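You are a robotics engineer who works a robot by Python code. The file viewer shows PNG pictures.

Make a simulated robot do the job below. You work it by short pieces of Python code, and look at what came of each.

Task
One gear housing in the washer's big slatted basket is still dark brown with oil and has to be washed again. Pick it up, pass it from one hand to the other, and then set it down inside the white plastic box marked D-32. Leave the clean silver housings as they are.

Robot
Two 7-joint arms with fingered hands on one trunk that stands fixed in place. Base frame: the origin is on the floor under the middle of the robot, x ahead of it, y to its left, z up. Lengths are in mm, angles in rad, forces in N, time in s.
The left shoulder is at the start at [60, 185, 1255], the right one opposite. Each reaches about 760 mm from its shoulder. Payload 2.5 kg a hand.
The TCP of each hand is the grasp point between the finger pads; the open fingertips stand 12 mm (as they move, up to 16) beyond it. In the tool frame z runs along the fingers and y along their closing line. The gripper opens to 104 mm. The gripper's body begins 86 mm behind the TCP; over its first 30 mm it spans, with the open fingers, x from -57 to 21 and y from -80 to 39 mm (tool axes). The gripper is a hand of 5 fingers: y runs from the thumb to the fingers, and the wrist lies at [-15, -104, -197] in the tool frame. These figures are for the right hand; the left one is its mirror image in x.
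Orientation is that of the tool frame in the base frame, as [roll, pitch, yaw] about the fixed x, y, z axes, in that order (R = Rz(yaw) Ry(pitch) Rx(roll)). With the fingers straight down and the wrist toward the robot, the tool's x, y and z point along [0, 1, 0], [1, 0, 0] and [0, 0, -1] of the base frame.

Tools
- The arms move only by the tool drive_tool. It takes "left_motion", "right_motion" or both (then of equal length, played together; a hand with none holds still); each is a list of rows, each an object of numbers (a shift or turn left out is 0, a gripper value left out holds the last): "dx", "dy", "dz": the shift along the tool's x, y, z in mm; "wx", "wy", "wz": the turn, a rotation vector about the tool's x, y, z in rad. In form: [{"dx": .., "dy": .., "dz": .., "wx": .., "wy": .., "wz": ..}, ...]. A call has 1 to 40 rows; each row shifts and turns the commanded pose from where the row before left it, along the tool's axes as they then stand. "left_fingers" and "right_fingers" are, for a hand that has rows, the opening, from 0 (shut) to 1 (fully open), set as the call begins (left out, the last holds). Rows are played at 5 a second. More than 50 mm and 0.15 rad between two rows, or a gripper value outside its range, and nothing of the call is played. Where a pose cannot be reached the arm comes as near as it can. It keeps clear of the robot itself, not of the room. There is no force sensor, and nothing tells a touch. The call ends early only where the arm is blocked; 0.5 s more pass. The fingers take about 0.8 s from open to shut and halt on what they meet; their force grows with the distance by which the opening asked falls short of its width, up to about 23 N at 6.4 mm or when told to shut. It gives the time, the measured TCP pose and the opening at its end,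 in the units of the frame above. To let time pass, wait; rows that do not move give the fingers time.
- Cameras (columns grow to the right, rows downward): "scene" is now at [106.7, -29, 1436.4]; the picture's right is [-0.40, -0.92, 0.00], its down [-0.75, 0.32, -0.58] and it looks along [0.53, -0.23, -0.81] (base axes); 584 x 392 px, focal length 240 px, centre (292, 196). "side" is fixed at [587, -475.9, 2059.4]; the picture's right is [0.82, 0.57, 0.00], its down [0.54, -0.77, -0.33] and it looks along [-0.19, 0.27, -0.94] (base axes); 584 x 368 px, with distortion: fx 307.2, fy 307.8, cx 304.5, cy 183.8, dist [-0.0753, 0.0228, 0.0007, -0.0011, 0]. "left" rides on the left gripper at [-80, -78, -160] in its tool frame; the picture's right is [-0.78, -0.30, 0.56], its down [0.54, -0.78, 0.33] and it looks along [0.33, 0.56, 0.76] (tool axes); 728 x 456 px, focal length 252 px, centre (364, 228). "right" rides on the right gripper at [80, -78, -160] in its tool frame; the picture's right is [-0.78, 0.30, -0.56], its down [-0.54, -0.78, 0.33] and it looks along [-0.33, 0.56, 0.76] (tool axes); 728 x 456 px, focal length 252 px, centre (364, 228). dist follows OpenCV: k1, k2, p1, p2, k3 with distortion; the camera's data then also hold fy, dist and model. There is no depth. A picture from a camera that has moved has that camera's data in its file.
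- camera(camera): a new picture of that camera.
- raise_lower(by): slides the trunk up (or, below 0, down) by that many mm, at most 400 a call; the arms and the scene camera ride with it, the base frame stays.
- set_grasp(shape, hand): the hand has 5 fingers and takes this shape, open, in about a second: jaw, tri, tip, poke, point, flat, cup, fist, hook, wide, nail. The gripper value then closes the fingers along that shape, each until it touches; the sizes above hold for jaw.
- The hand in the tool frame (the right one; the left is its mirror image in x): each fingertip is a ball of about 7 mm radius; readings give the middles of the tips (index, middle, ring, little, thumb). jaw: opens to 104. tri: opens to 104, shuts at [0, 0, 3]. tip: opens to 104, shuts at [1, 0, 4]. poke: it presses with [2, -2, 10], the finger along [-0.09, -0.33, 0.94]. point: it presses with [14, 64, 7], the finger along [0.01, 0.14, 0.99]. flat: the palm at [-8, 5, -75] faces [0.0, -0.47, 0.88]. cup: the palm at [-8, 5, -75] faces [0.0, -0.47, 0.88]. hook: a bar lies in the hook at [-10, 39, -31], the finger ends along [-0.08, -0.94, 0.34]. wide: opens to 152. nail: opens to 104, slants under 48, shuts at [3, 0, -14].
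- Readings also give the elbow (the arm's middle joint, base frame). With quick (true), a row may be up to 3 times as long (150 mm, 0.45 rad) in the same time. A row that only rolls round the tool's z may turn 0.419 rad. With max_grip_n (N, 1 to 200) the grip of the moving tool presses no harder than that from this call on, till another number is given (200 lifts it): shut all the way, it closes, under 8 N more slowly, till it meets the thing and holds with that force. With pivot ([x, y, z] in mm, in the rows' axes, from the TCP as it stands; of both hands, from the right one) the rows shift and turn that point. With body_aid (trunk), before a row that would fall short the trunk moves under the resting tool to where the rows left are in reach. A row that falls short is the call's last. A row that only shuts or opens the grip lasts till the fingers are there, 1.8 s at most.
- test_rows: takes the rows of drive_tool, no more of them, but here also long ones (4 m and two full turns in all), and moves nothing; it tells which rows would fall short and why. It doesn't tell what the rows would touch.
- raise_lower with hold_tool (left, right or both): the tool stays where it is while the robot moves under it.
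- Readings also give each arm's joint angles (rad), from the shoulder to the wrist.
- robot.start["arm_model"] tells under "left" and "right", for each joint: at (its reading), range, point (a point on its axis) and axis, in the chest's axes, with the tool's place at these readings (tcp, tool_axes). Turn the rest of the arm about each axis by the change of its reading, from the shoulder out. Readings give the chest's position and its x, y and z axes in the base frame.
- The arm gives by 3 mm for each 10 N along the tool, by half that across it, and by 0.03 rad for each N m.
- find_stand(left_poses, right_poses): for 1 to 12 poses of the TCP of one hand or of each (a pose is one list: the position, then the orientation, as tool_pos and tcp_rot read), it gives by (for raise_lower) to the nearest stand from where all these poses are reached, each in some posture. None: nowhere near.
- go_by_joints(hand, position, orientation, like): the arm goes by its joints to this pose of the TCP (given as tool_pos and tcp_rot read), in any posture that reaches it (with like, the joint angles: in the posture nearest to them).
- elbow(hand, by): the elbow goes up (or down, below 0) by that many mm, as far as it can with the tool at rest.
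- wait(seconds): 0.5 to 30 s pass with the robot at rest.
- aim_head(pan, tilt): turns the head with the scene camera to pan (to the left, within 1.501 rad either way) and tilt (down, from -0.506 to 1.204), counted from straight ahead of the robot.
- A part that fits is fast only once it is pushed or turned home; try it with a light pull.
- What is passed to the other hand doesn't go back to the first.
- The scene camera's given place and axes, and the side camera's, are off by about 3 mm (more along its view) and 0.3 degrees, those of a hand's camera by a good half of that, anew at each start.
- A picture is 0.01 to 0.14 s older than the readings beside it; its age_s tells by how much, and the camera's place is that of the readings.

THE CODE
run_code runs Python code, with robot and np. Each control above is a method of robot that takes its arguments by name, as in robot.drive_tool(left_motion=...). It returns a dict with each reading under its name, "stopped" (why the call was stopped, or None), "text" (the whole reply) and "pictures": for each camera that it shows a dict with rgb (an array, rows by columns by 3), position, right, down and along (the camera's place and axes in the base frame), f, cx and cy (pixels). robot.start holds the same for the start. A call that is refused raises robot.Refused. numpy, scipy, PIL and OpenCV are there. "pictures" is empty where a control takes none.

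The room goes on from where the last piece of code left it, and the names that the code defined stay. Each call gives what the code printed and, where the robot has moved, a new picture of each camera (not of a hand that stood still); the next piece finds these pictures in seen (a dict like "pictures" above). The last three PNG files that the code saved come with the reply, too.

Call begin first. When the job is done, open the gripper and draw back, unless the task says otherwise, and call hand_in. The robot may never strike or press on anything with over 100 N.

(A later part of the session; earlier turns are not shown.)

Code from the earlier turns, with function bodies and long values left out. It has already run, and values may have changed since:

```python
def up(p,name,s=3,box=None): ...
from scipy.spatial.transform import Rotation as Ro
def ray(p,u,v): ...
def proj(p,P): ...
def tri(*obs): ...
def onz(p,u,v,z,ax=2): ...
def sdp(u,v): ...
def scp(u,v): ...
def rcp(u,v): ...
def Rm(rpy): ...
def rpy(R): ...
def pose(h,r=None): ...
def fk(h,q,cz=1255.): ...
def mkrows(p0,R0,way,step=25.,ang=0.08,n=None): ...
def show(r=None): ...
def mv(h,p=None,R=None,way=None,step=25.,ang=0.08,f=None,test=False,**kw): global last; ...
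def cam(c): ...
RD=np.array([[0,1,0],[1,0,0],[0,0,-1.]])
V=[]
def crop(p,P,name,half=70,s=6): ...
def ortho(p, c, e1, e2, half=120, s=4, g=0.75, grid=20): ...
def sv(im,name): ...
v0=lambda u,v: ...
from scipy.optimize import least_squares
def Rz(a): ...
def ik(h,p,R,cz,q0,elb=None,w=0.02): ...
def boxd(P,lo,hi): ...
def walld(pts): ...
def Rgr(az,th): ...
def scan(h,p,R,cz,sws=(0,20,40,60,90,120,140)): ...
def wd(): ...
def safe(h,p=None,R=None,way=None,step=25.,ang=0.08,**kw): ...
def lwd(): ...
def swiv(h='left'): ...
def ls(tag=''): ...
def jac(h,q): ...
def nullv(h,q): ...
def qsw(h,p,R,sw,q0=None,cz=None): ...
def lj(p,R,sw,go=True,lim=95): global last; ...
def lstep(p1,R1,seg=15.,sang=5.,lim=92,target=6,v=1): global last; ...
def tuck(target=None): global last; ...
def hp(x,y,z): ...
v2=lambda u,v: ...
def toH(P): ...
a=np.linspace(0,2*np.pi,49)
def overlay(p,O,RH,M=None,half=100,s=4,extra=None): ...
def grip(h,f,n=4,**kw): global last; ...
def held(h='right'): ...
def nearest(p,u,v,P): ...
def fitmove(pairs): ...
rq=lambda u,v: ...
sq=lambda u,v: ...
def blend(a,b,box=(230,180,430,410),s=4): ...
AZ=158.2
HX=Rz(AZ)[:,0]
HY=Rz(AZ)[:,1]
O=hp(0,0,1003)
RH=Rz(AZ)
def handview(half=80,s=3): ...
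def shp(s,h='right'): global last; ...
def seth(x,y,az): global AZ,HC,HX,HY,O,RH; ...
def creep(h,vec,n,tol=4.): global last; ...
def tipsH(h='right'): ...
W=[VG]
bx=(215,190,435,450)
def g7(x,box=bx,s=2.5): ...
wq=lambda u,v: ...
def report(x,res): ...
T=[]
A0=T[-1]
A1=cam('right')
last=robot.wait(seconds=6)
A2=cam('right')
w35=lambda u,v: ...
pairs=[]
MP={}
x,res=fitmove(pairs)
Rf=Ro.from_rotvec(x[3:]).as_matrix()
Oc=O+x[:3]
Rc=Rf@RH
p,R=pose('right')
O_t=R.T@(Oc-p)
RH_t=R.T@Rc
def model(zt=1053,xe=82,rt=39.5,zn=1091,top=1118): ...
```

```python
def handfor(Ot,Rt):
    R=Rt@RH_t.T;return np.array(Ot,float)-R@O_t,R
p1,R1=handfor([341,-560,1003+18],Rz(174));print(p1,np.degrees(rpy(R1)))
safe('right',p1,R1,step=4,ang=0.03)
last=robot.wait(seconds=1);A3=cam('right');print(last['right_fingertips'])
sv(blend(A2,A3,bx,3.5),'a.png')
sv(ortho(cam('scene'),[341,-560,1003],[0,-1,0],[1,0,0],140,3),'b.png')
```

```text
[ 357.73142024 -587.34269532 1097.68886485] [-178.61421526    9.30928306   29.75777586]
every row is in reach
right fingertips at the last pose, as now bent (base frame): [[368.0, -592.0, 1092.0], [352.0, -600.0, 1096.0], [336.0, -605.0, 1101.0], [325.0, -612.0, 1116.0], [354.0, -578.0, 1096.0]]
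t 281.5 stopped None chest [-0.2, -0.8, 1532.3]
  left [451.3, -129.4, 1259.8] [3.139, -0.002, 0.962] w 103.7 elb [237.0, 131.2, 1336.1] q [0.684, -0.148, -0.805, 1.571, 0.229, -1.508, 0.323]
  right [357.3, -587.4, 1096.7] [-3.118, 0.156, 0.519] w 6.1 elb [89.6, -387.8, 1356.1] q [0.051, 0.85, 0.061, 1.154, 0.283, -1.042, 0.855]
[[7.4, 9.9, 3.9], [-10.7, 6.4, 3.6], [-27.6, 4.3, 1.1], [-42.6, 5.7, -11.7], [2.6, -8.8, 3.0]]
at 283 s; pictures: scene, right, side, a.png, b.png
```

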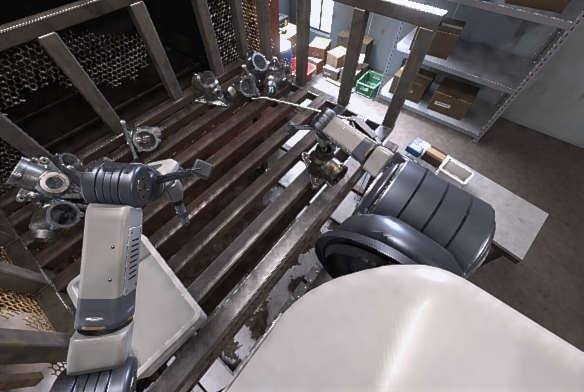

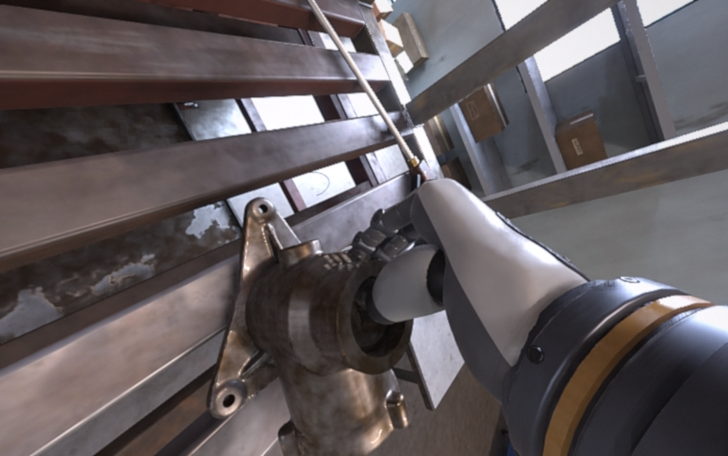

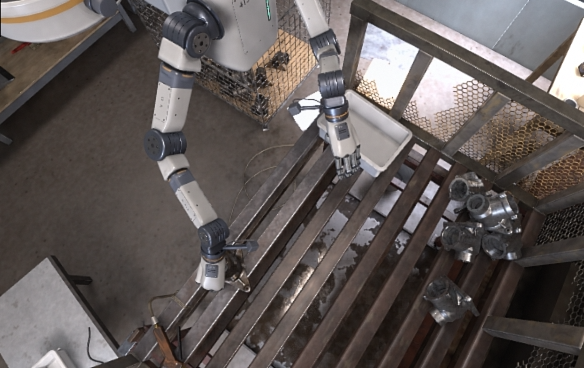

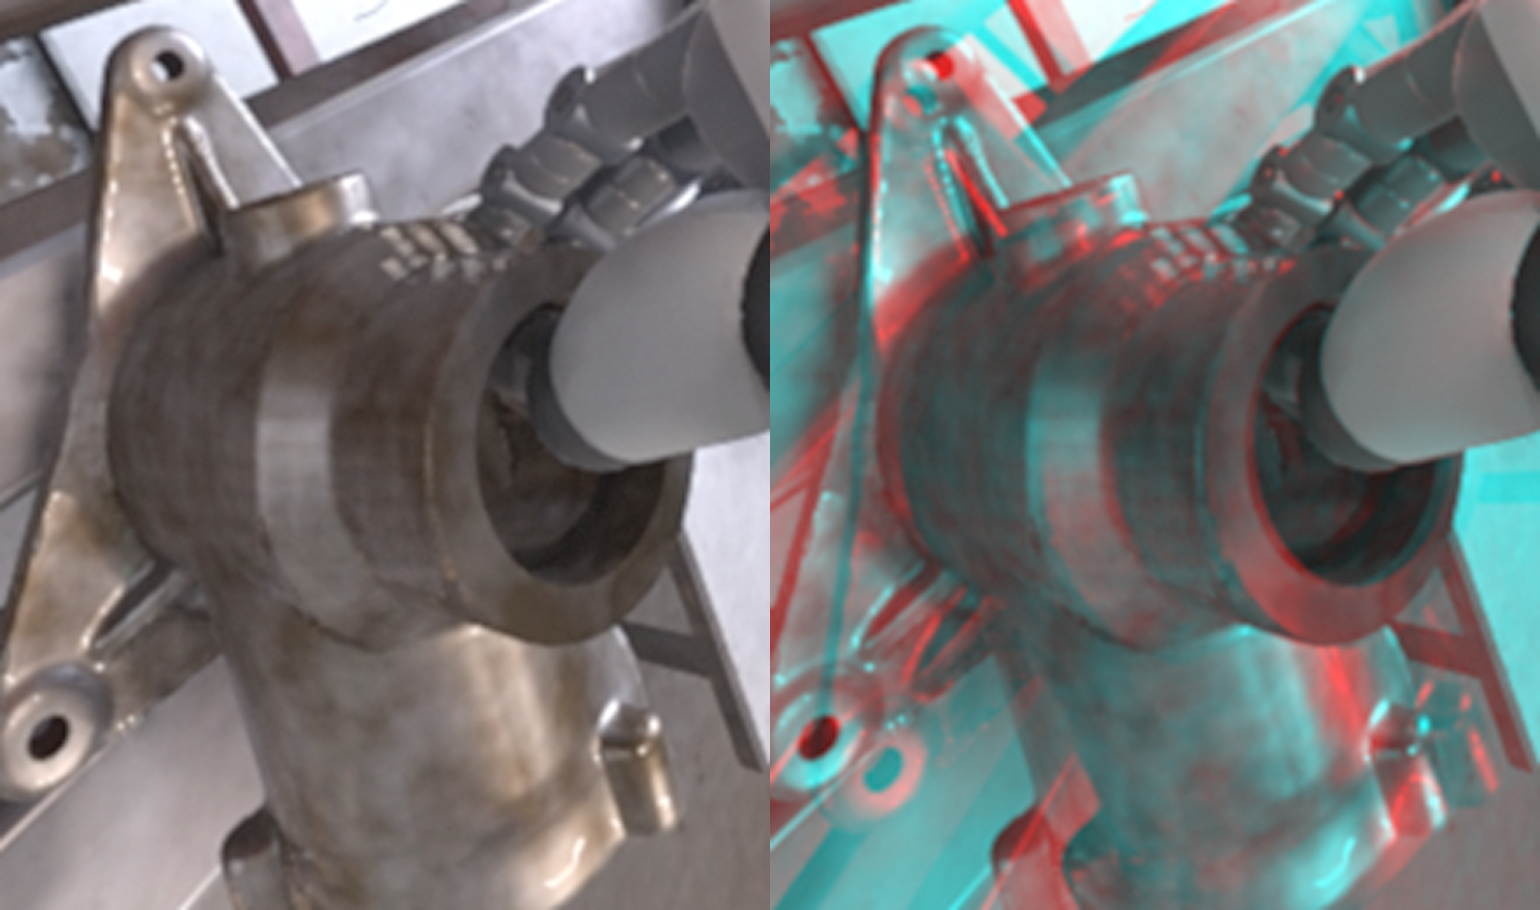

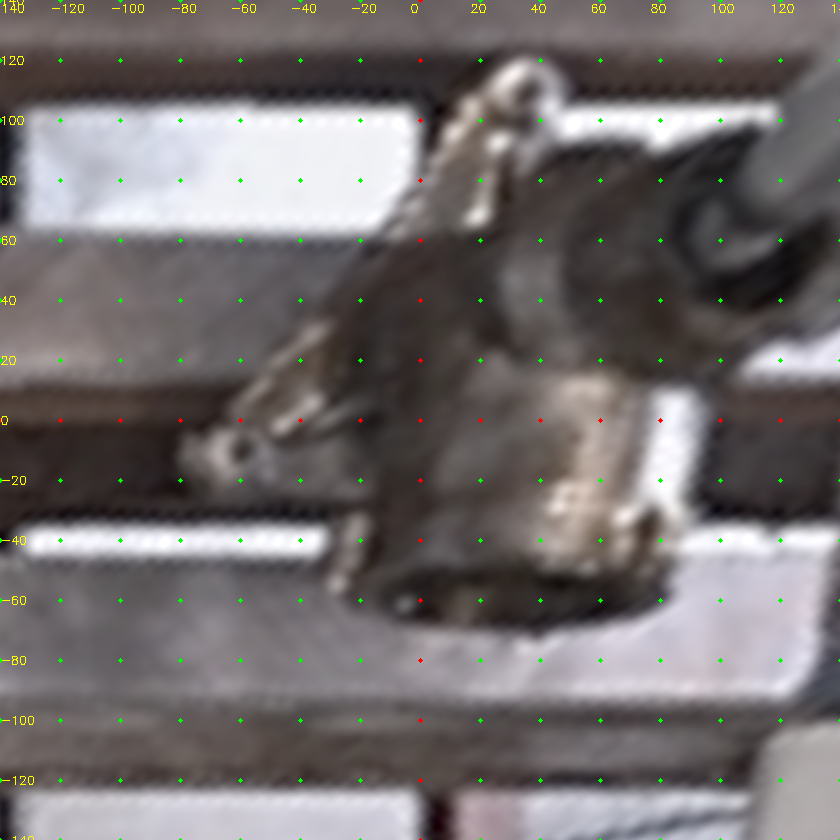

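```python
MP['C']=np.array([38.5,62,11.])
def fitabs(obs,O0,R0):
    def f(x):
        R=Ro.from_rotvec(x[3:]).as_matrix()@R0;r=[]
        for k,p,uv,w in obs:
            Q=O0+x[:3]+R@(MP[k] if isinstance(k,str) else np.array(k,float));o,d=ray(p,*uv);e=Q-o;r.append(w*(e-d*(e@d)))
        return np.concatenate(r)
    s=least_squares(f,np.zeros(6));Rn=Ro.from_rotvec(s.x[3:]).as_matrix()@R0;On=O0+s.x[:3]
    print('O',On.round(1),'rpy',np.degrees(rpy(Rn)).round(1),'res',np.linalg.norm(s.fun.reshape(-1,3),axis=1).round(1))
    for n,P in dict(B=(-99,0,0),A=(41,-70,0),C=(41,70,0),mouth=(82,0,11),neck=(0,0,115)).items(): print('  ',n,(On+Rn@P).round(1))
    return On,Rn
def sethold(h,Oc,Rc):
    global O_t,RH_t
    p,R=pose(h);O_t=R.T@(Oc-p);RH_t=R.T@Rc;print('tcp in housing',(-RH_t.T@O_t).round(1))
Oc,Rc=fitabs([('B',A3,w35(168,67),1),('A',A3,w35(48,737),1),('N',A3,w35(572,445),1),('L',A3,w35(627,706),1)],*held())
sethold('right',Oc,Rc)
```

```text
O [ 349.4 -557.7 1018.1] rpy [ -2.7   4.1 168. ] res [0.5 0.7 0.2 0.4]
   B [ 446.  -578.3 1025.2]
   A [ 323.7 -480.8 1018.5]
   C [ 295.1 -617.7 1011.9]
   mouth [ 268.5 -541.1 1023.2]
   neck [ 340.2 -561.3 1132.7]
tcp in housing [-19.7  23.5  78.6]
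at 283 s; pictures: none, as the robot has not moved
```

```python
p1,R1=handfor([337,-558,Oc[2]],Rz(11)@Rc)
safe('right',p1,R1,step=4,ang=0.04)
A4=cam('right')
for i in range(4):
    last=robot.drive_tool(right_motion=mkrows(*pose('right'),[(pose('right')[0]+[0,0,-4],pose('right')[1])],n=2));print(last['right_tool_pos'],last['right_tcp_rot'],last['right_fingertips'][4])
A5=cam('right')
sv(blend(A3,A4,bx,3.5),'a.png');sv(blend(A4,A5,bx,3.5),'b.png')
```

```text
every row is in reach
right fingertips at the last pose, as now bent (base frame): [[362.0, -588.0, 1092.0], [347.0, -597.0, 1096.0], [333.0, -607.0, 1101.0], [324.0, -616.0, 1116.0], [346.0, -577.0, 1096.0]]
t 283.8 stopped None chest [-0.2, -0.7, 1532.3]
  left [451.2, -129.3, 1259.8] [3.139, -0.002, 0.962] w 103.7 elb [237.0, 131.2, 1336.1] q [0.684, -0.148, -0.805, 1.571, 0.229, -1.508, 0.323]
  right [350.6, -585.1, 1097.2] [-3.119, 0.162, 0.71] w 5.9 elb [68.9, -396.8, 1366.2] q [-0.079, 0.897, 0.098, 1.22, 0.398, -0.923, 0.702]
[350.5, -585.0, 1092.7] [-3.118, 0.161, 0.71] [2.6, -8.8, 3.0]
[350.8, -584.2, 1088.7] [-3.118, 0.162, 0.708] [0.8, -9.3, 2.2]
[351.4, -584.8, 1085.1] [-3.118, 0.162, 0.708] [0.8, -9.3, 2.2]
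[350.5, -582.8, 1081.1] [-3.117, 0.16, 0.709] [0.8, -9.3, 2.2]
at 287 s; pictures: scene, right, side, a.png, b.png
```

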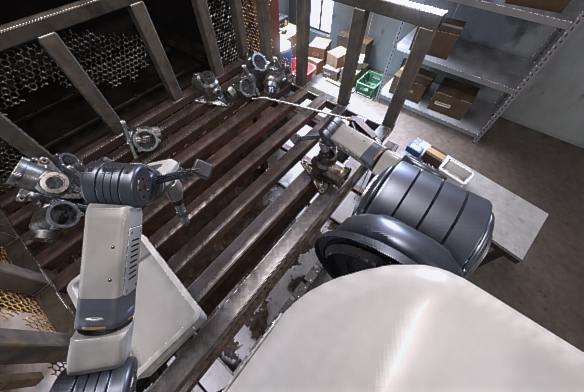

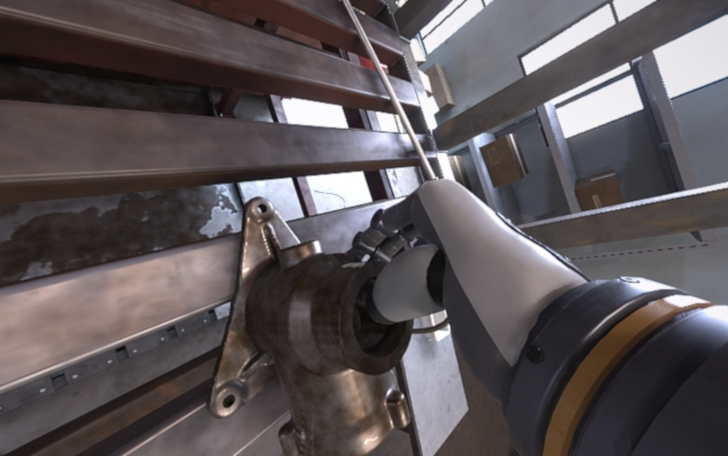

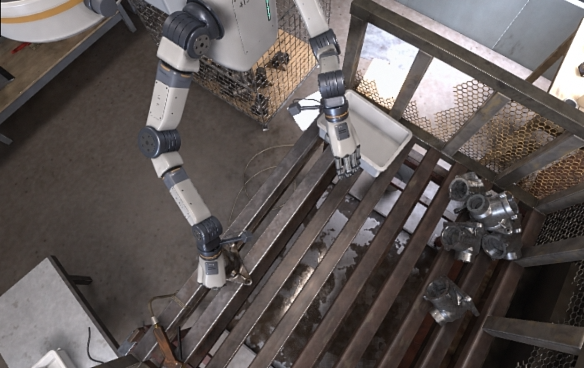

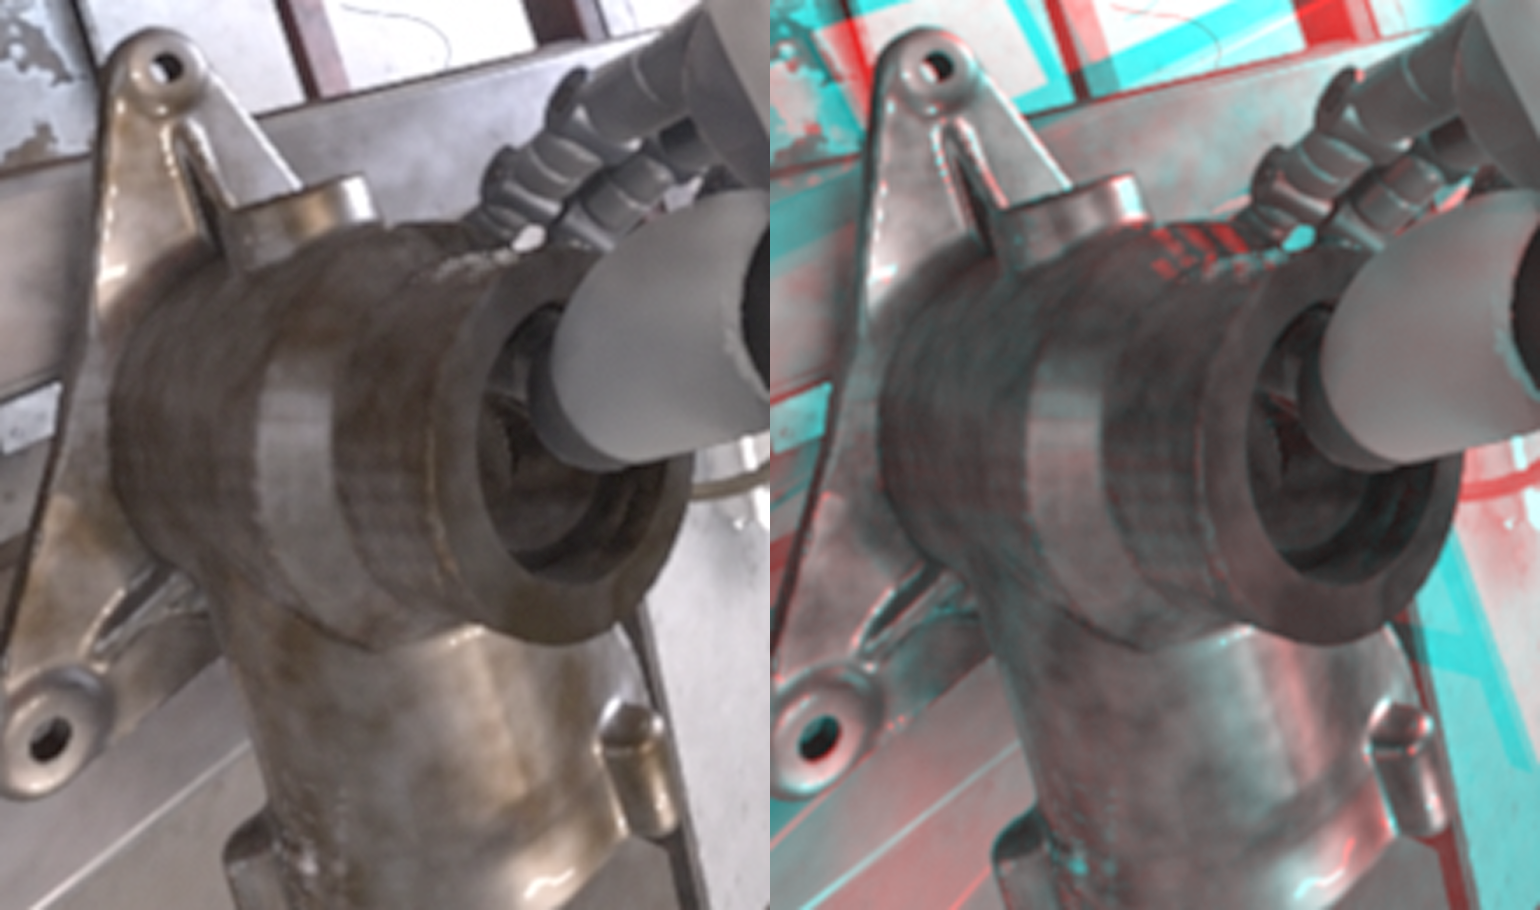

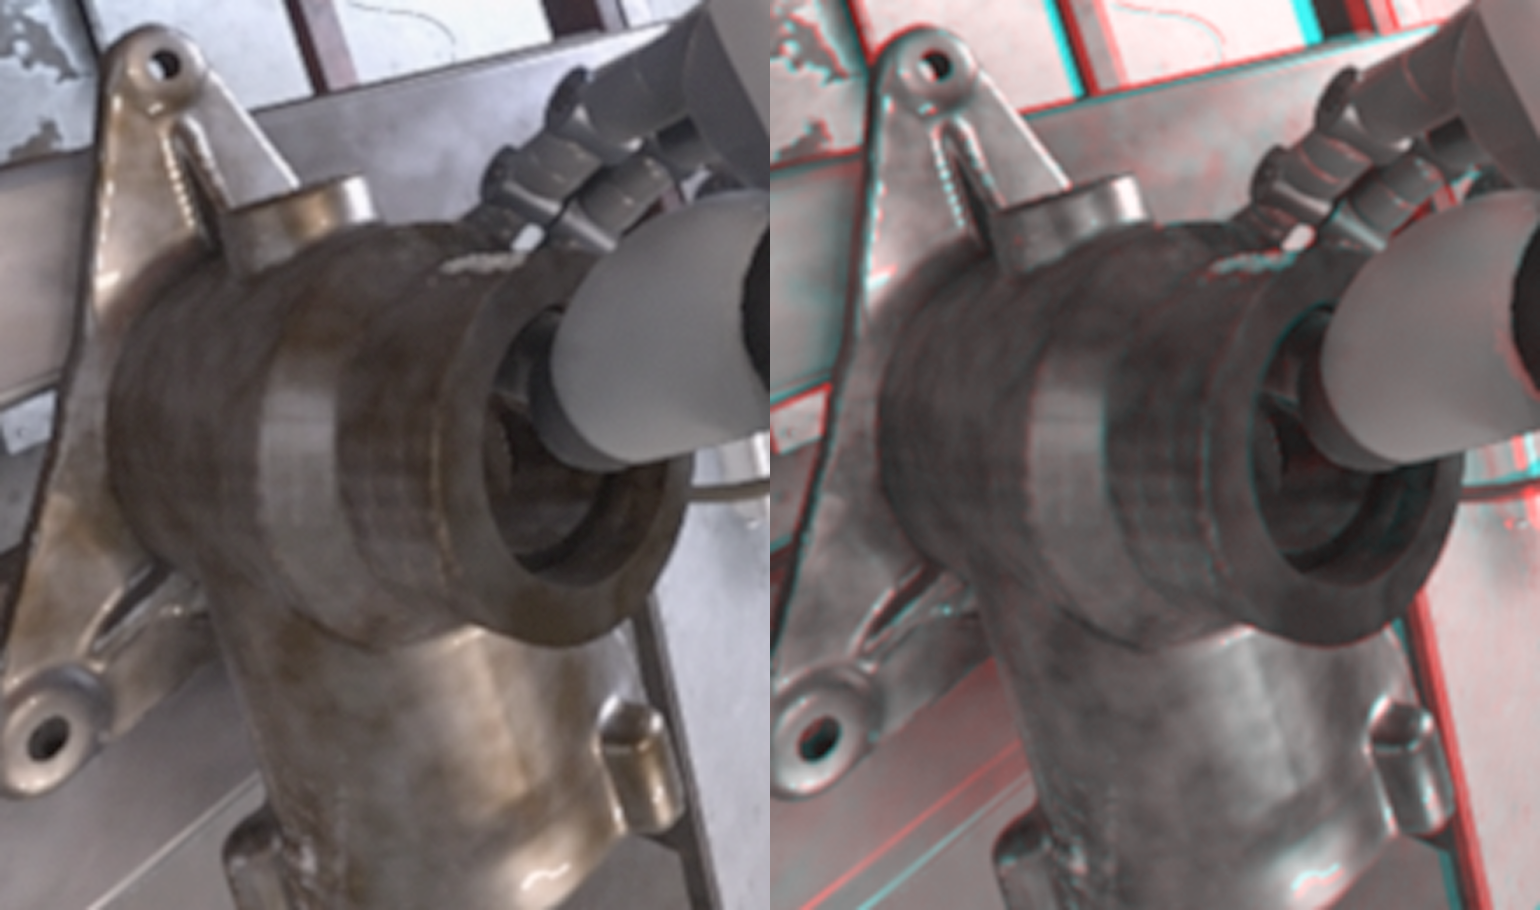

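```python
L_=[A5]
for i in range(3):
    last=robot.drive_tool(right_motion=mkrows(*pose('right'),[(pose('right')[0]+[0,0,-3],pose('right')[1])],n=2));print(last['right_tool_pos'],last['right_tcp_rot'],last['right_fingertips'][4]);L_.append(cam('right'))
sv(np.hstack([blend(L_[i],L_[i+1],bx,2.4)[:,528:] for i in range(3)]),'a.png')
```

```text
[350.4, -585.4, 1079.7] [-3.117, 0.16, 0.709] [0.8, -9.3, 2.2]
[351.3, -584.7, 1077.1] [-3.117, 0.163, 0.708] [0.8, -9.3, 2.2]
[349.6, -584.0, 1076.3] [-3.118, 0.163, 0.708] [0.8, -9.3, 2.2]
at 289 s; pictures: scene, right, side, a.png
```

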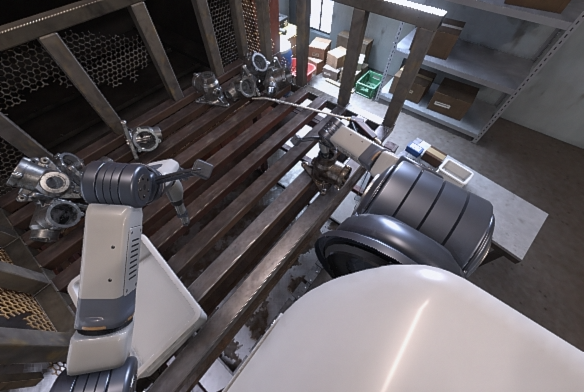

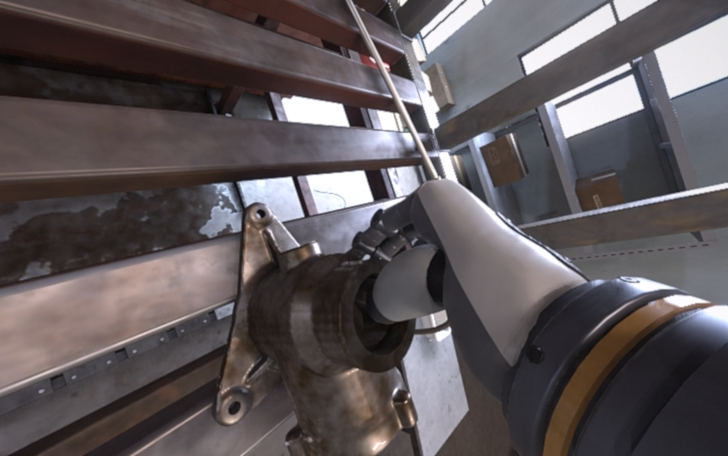

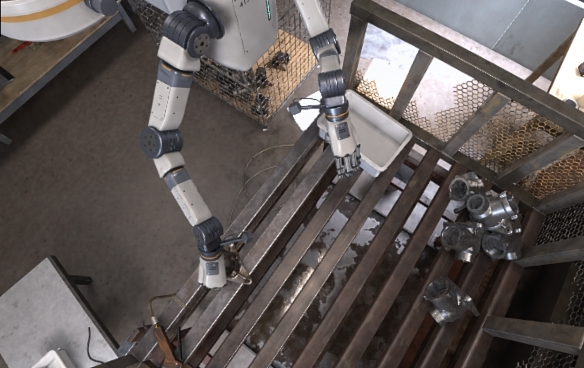

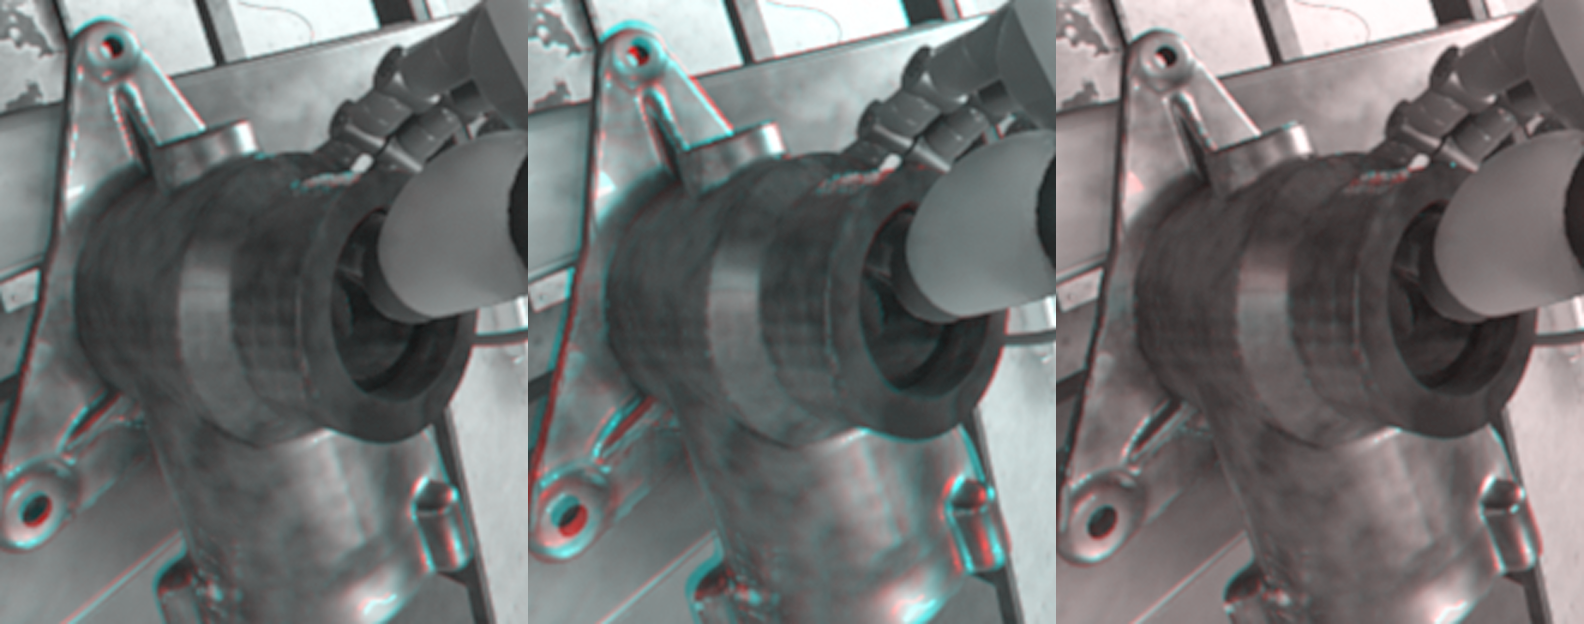

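```python
last=robot.drive_tool(right_motion=mkrows(*pose('right'),[(pose('right')[0]+[0,0,-1.5],pose('right')[1])],n=1))
grip('right',0.26,4)
B1=cam('right')
p,R=pose('right')
creep('right',[0,0,64],4,tol=5)
safe('right',[400,-620,1220],Rz(-40)@RD)
V.append(cam('right'));print(V[-1]['position'])
sv(np.hstack([ortho(V[-1],[337,-558,z],[0,-1,0],[1,0,0],120,3) for z in (1118,1013)]),'a.png')
sv(blend(L_[-1],B1,bx,3.5),'b.png')
```

```text
t 291.7 stopped None chest [0.2, -0.2, 1532.6]
  left [451.1, -130.0, 1259.2] [3.138, -0.002, 0.962] w 103.7 elb [237.0, 131.2, 1336.1] q [0.684, -0.148, -0.805, 1.571, 0.229, -1.508, 0.323]
  right [350.7, -584.6, 1070.8] [-3.118, 0.164, 0.709] w 24.5 elb [75.4, -389.8, 1354.4] q [-0.012, 0.846, 0.051, 1.096, 0.36, -0.84, 0.682]
  tips [[5.9, 20.5, 3.7], [-10.9, 20.2, 4.2], [-27.8, 20.9, 0.8], [-43.4, 22.7, -12.0], [0.0, -21.4, 2.9]]
1 [ 349.9 -584.4 1086.7] [-3.119, 0.163, 0.708] lag 0.1 [0.0, -21.4, 2.9] None
2 [ 350.5 -583.4 1102.3] [-3.119, 0.163, 0.708] lag 0.5 [0.2, -22.0, 3.0] None
3 [ 349.5 -586.  1118. ] [-3.119, 0.163, 0.708] lag 0.8 [0.2, -22.0, 3.0] None
4 [ 349.2 -583.9 1134.5] [-3.119, 0.163, 0.708] lag 0.3 [-1.4, -21.0, 3.3] None
every row is in reach
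right fingertips at the last pose, as now bent (base frame): [[420.0, -630.0, 1216.0], [409.0, -642.0, 1216.0], [399.0, -656.0, 1219.0], [390.0, -669.0, 1232.0], [384.0, -608.0, 1217.0]]
t 296.7 stopped None chest [0.0, -0.1, 1532.7]
  left [450.9, -129.9, 1259.3] [3.138, -0.002, 0.962] w 103.7 elb [237.0, 131.2, 1336.1] q [0.684, -0.148, -0.805, 1.571, 0.229, -1.508, 0.323]
  right [399.1, -620.5, 1221.5] [3.139, 0.001, 0.871] w 26.6 elb [87.6, -432.1, 1422.0] q [0.063, 1.127, 0.183, 1.133, 0.901, -0.965, 0.279]
[ 390.6 -509.  1381.1]
at 297 s; pictures: scene, right, side, a.png, b.png
```

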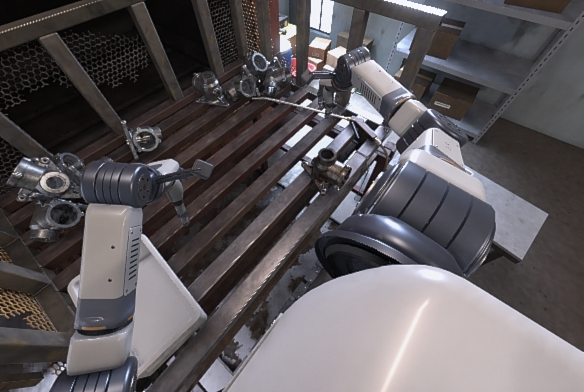

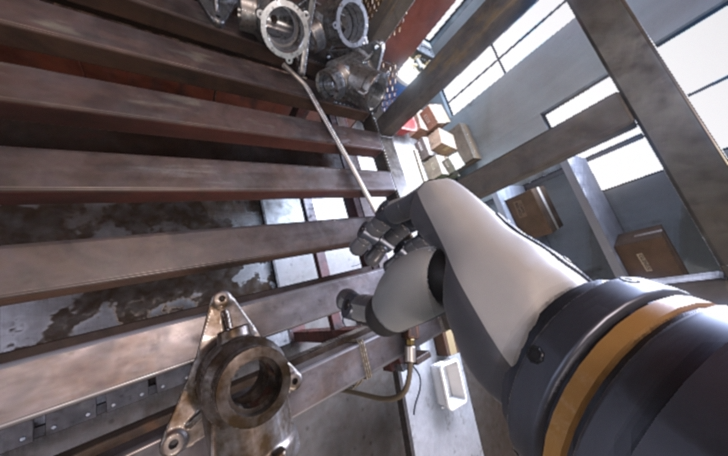

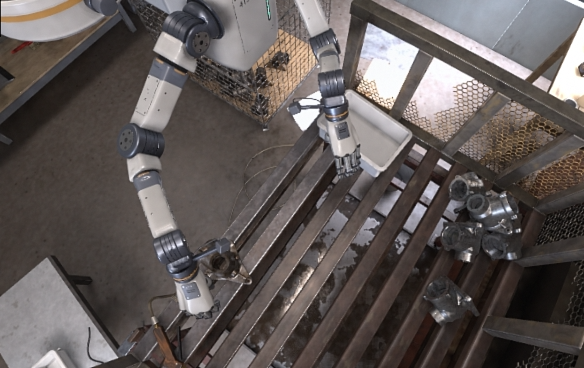

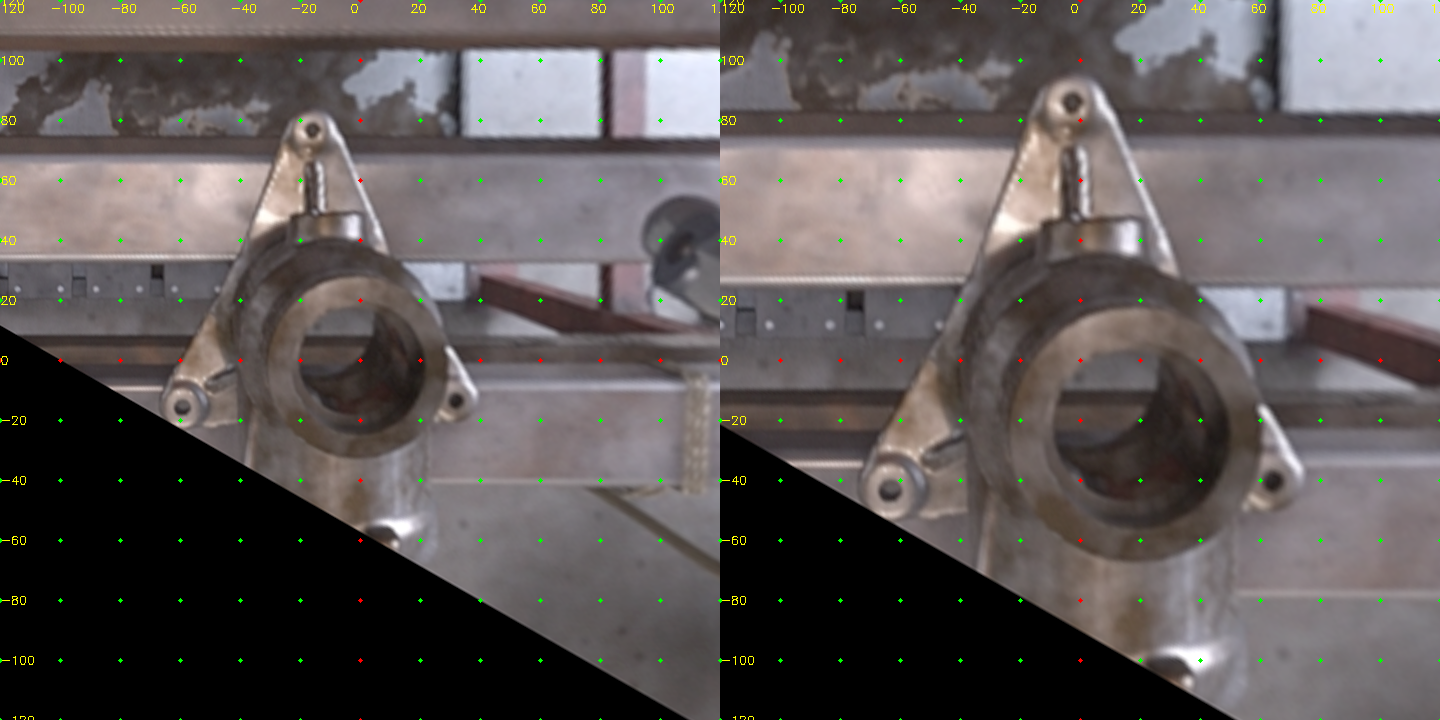

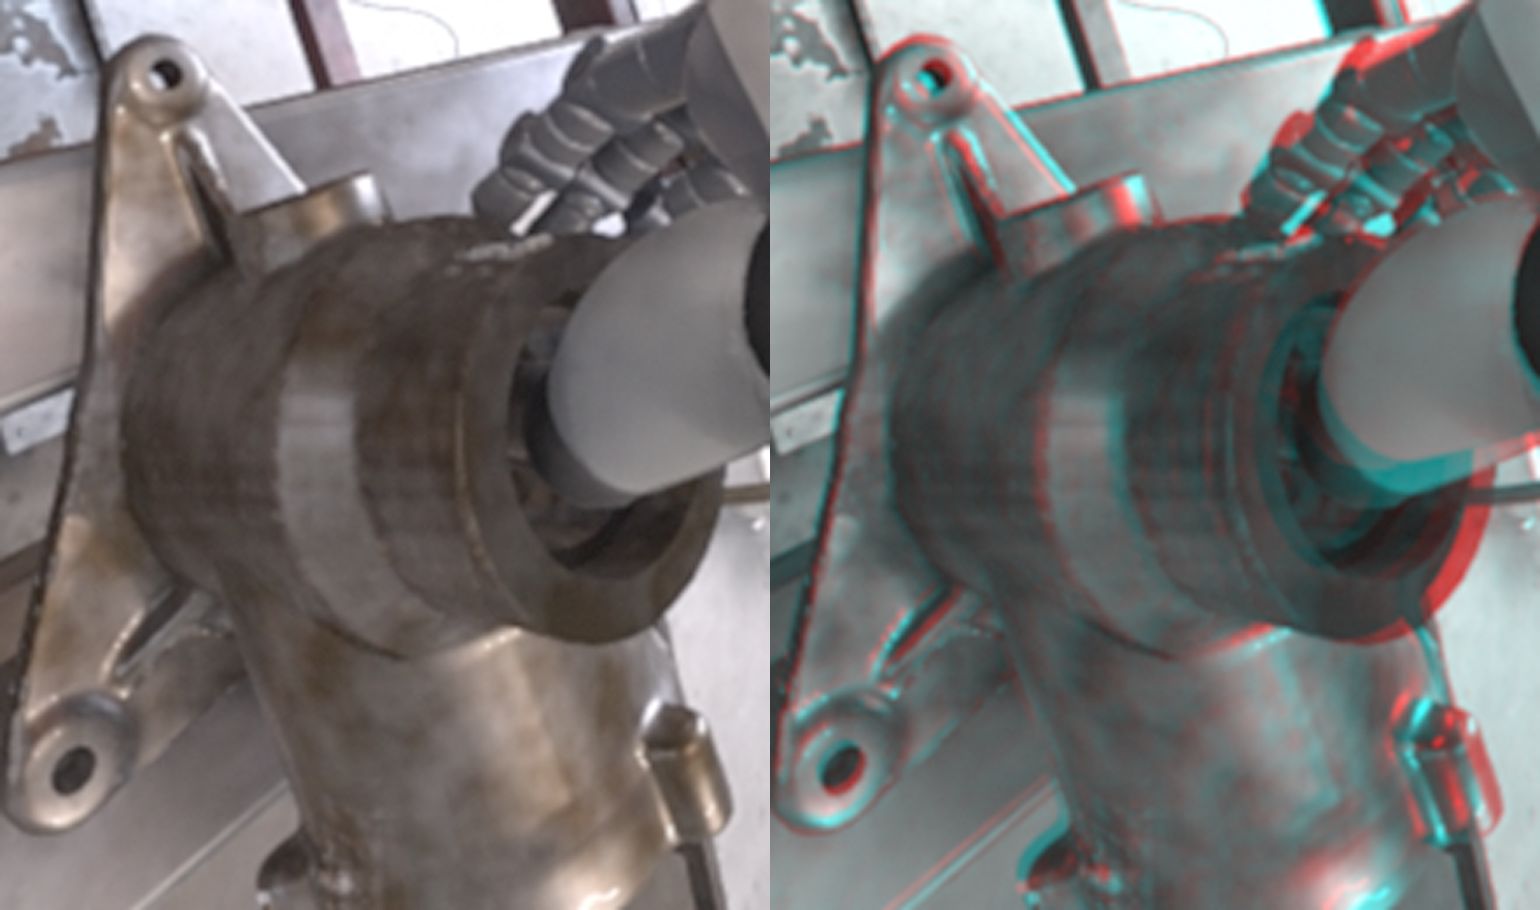

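```python
seth(335,-558,181.3)
def Rt(az,th,roll):
    X=Rz(az)[:,0];return Ro.from_rotvec(X*np.radians(roll)).as_matrix()@Rgr(az,th)
RG=Rt(AZ,34,4);G=hp(38,1,1045);zt=RG[:,2]
for t in [[6,46,4],[-11,46,4],[-28,59,0],[-43,57,-19],[0,-60,2],[0,-46,3]]: print(toH(G+RG@t))
safe('right',way=[([360,-570,1230],Rgr(175,70)),(hp(120,0,1190),RG),(G-100*zt,RG)],step=25,ang=0.1,f=1.0)
safe('right',G-25*zt,RG,step=12)
V.append(cam('right'))
sv(overlay(V[-1],O,RH,half=110,s=4),'a.png')
```

```text
[  31.3   46.7 1050.9]
[  40.8   47.7 1036.9]
[  53.7   61.5 1026. ]
[  77.8   59.6 1024. ]
[  36.3  -58.8 1039.7]
[  35.5  -44.8 1040.1]
every row is in reach
right fingertips at the last pose, as now bent (base frame): [[222.0, -579.0, 1104.0], [213.0, -579.0, 1090.0], [201.0, -581.0, 1078.0], [182.0, -584.0, 1073.0], [217.0, -537.0, 1096.0]]
t 301.4 stopped None chest [0.3, -0.4, 1532.2]
  left [451.2, -130.1, 1259.2] [3.138, -0.002, 0.962] w 103.7 elb [238.7, 132.1, 1337.5] q [0.686, -0.15, -0.803, 1.571, 0.229, -1.51, 0.323]
  right [215.0, -559.7, 1100.2] [3.029, -0.978, 0.116] w 98.0 elb [-100.9, -300.0, 1345.6] q [-0.775, 0.384, 0.592, 1.377, 0.649, 0.168, 1.297]
every row is in reach
right fingertips at the last pose, as now bent (base frame): [[284.0, -614.0, 1066.0], [275.0, -618.0, 1051.0], [263.0, -619.0, 1039.0], [238.0, -618.0, 1038.0], [277.0, -498.0, 1053.0]]
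t 303.4 stopped None chest [0.1, -0.1, 1532.2]
  left [451.0, -129.9, 1259.2] [3.138, -0.002, 0.962] w 103.7 elb [238.7, 132.1, 1337.5] q [0.686, -0.15, -0.803, 1.571, 0.229, -1.51, 0.323]
  right [275.6, -556.5, 1059.8] [3.021, -0.968, 0.124] w 98.0 elb [-39.6, -301.0, 1309.8] q [-0.489, 0.403, 0.508, 1.141, 0.597, 0.173, 1.215]
origin 203 155 s 4
at 303 s; pictures: scene, right, side, a.png
```

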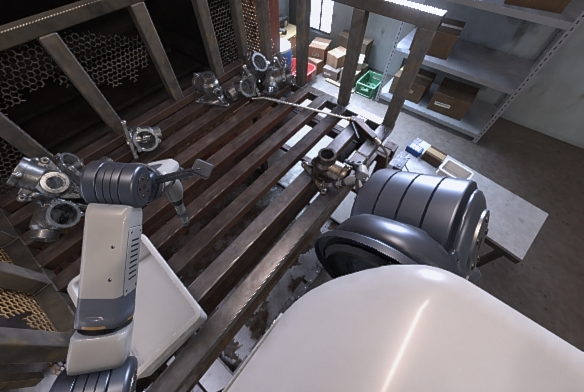

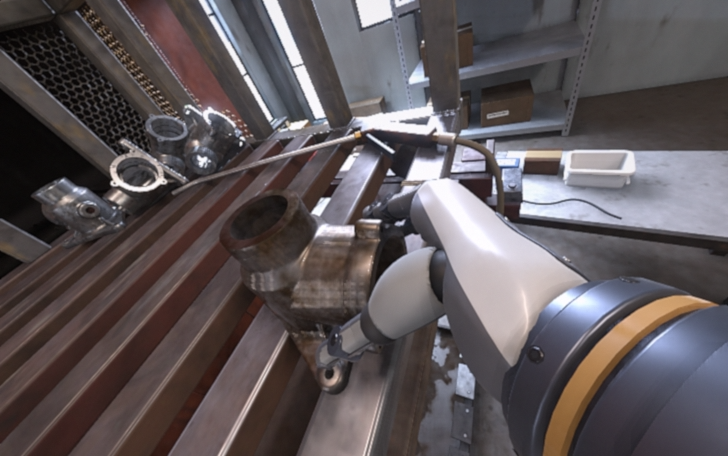

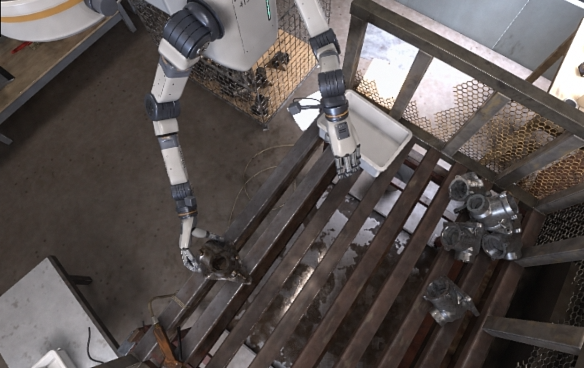

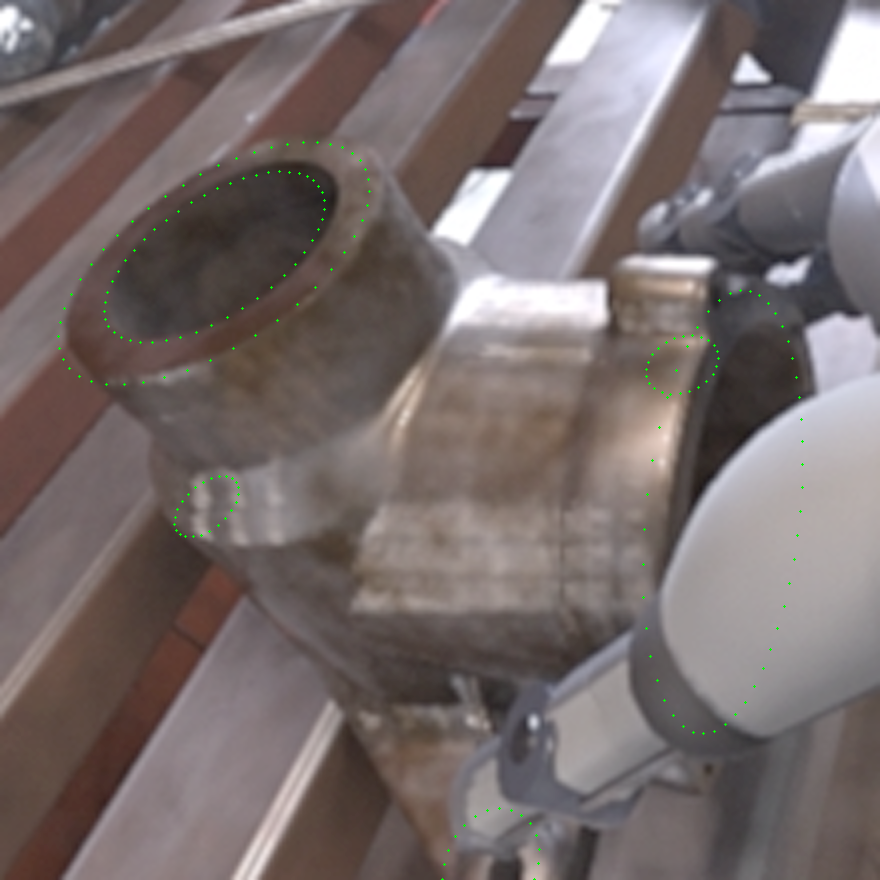

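```python
s_0=cam('side')
p,R=pose('right')
creep('right',G-p,4,tol=3.5)
V.append(cam('right'));s_1=cam('side');print(last['right_fingertips'])
sv(np.hstack([overlay(V[-1],O,RH,half=110,s=4),blend(s_0,s_1,(175,215,285,325),8)[:,880:]]),'a.png')
```

```text
1 [ 281.2 -558.5 1055.9] [3.021, -0.968, 0.124] lag -0.5 [0.2, -60.5, 1.3] None
2 [ 287.1 -559.6 1051.7] [3.021, -0.968, 0.124] lag -1.2 [-0.2, -60.3, 0.8] None
3 [ 292.6 -560.  1048. ] [3.022, -0.969, 0.122] lag -1.3 [1.4, -60.2, 0.9] None
4 [ 296.4 -560.9 1044.7] [3.021, -0.967, 0.122] lag 0.2 [0.0, -57.1, 1.0] None
[[5.7, 57.2, 3.5], [-11.0, 59.1, 3.6], [-28.5, 59.4, 0.6], [-42.9, 56.7, -18.5], [0.0, -57.1, 1.0]]
origin 216 153 s 4
at 309 s; pictures: scene, right, side, a.png
```

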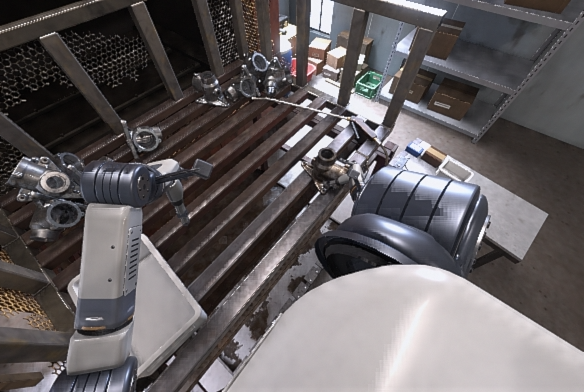

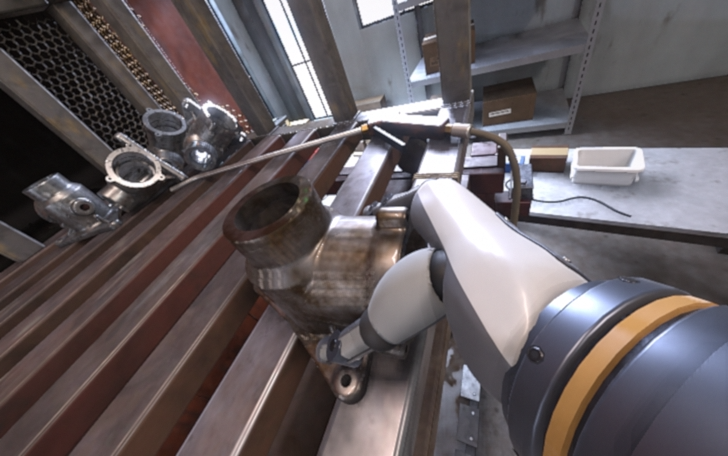

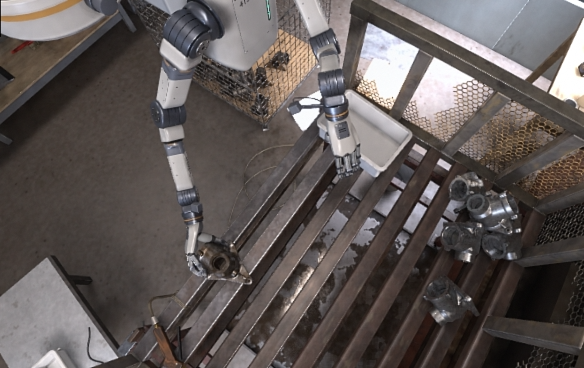

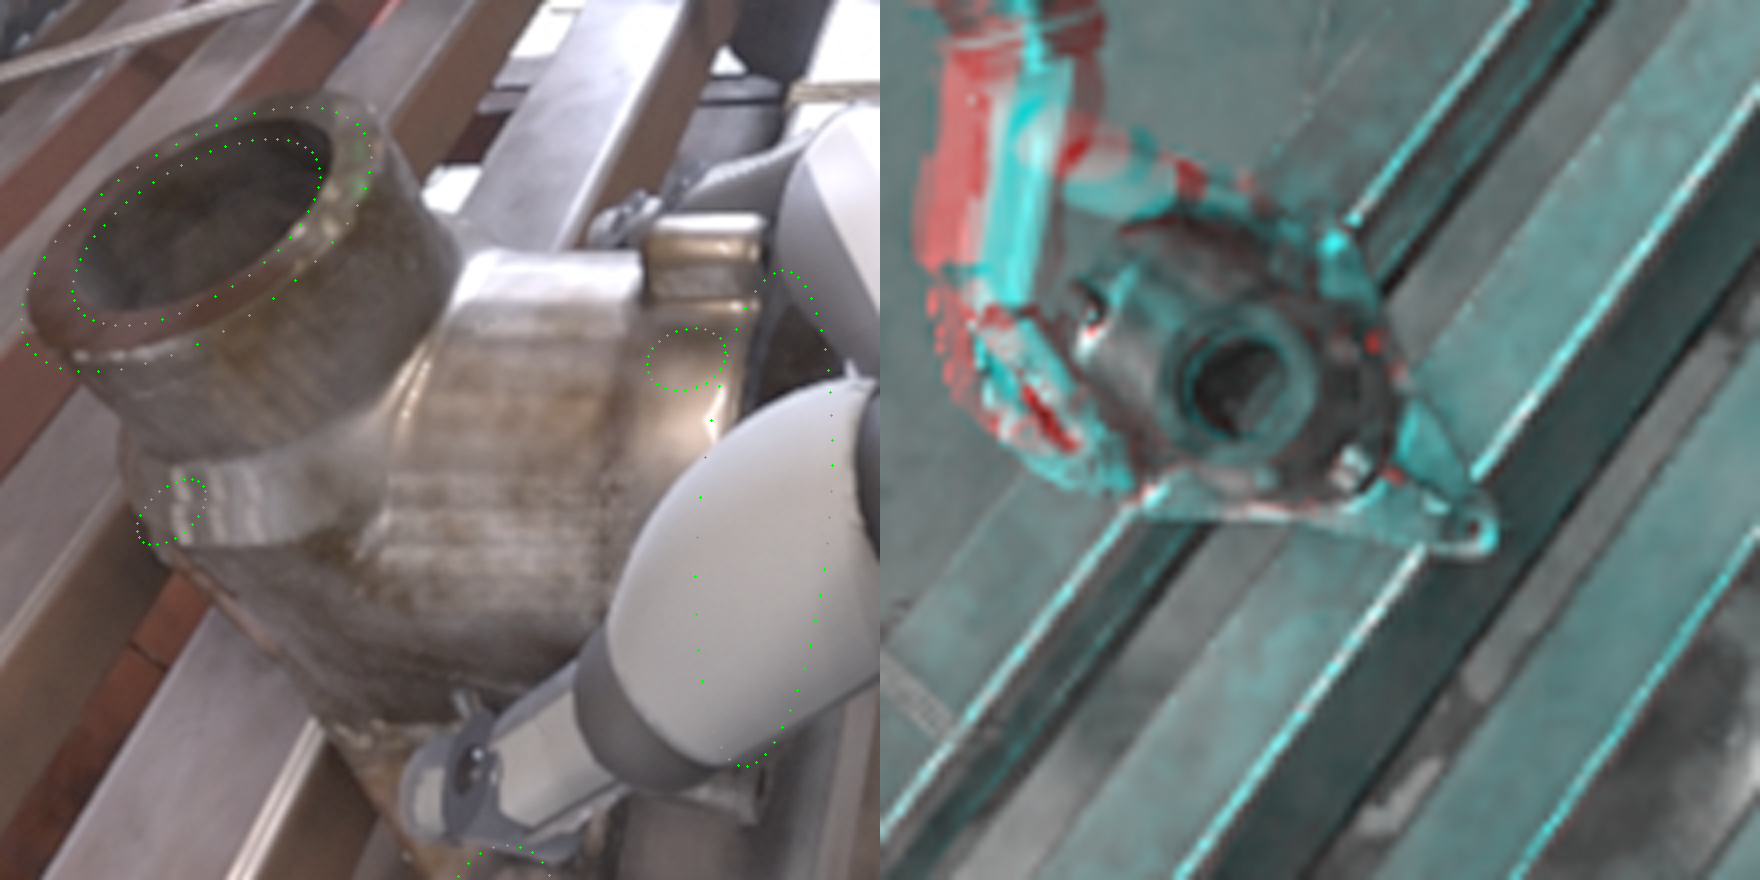

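```python
p,R=pose('right');d=R.T@(3*HX-2.5*HY)
last=robot.drive_tool(right_motion=[dict(dx=d[0],dy=d[1],dz=d[2])]);print(toH(pose('right')[0]),last['right_fingertips'])
T0=cam('right')
grip('right',0.0,5);tipsH()
T1=cam('right');bt=(210,160,440,420)
sv(blend(T0,T1,bt,3.5),'a.png')
up(cam('side'),'b.png',8,(165,210,275,315))
```

```text
[ 3.9300e+01 -8.0000e-01  1.0442e+03] [[5.8, 58.4, 1.8], [-11.0, 59.1, 3.6], [-28.5, 59.4, 0.6], [-42.9, 56.7, -18.5], [1.7, -55.2, 2.1]]
t 313.3 stopped None chest [0.3, 0.7, 1532.4]
  left [450.6, -128.1, 1259.8] [3.138, -0.002, 0.962] w 103.7 elb [238.7, 132.1, 1337.5] q [0.686, -0.15, -0.803, 1.571, 0.229, -1.51, 0.323]
  right [295.6, -558.3, 1044.9] [3.009, -0.967, 0.141] w 82.4 elb [-13.6, -307.5, 1299.3] q [-0.389, 0.431, 0.449, 1.012, 0.585, 0.218, 1.213]
  tips [[7.4, 54.3, 3.8], [-11.0, 42.2, 3.5], [-28.0, 44.8, 0.8], [-43.4, 47.7, -13.8], [1.5, -45.7, 3.9]]
    [7.4, 54.3, 3.8] [  31.6   53.2 1052.9] r 61.9
    [-11.0, 42.2, 3.5] [  42.3   42.3 1037. ] r 59.8
    [-28.0, 44.8, 0.8] [  54.1   46.  1024.8] r 71.0
    [-43.4, 47.7, -13.8] [  74.8   49.4 1020.5] r 89.6
    [1.5, -45.7, 3.9] [  35.7  -46.1 1040.5] r 58.3
at 313 s; pictures: scene, right, side, a.png, b.png
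```

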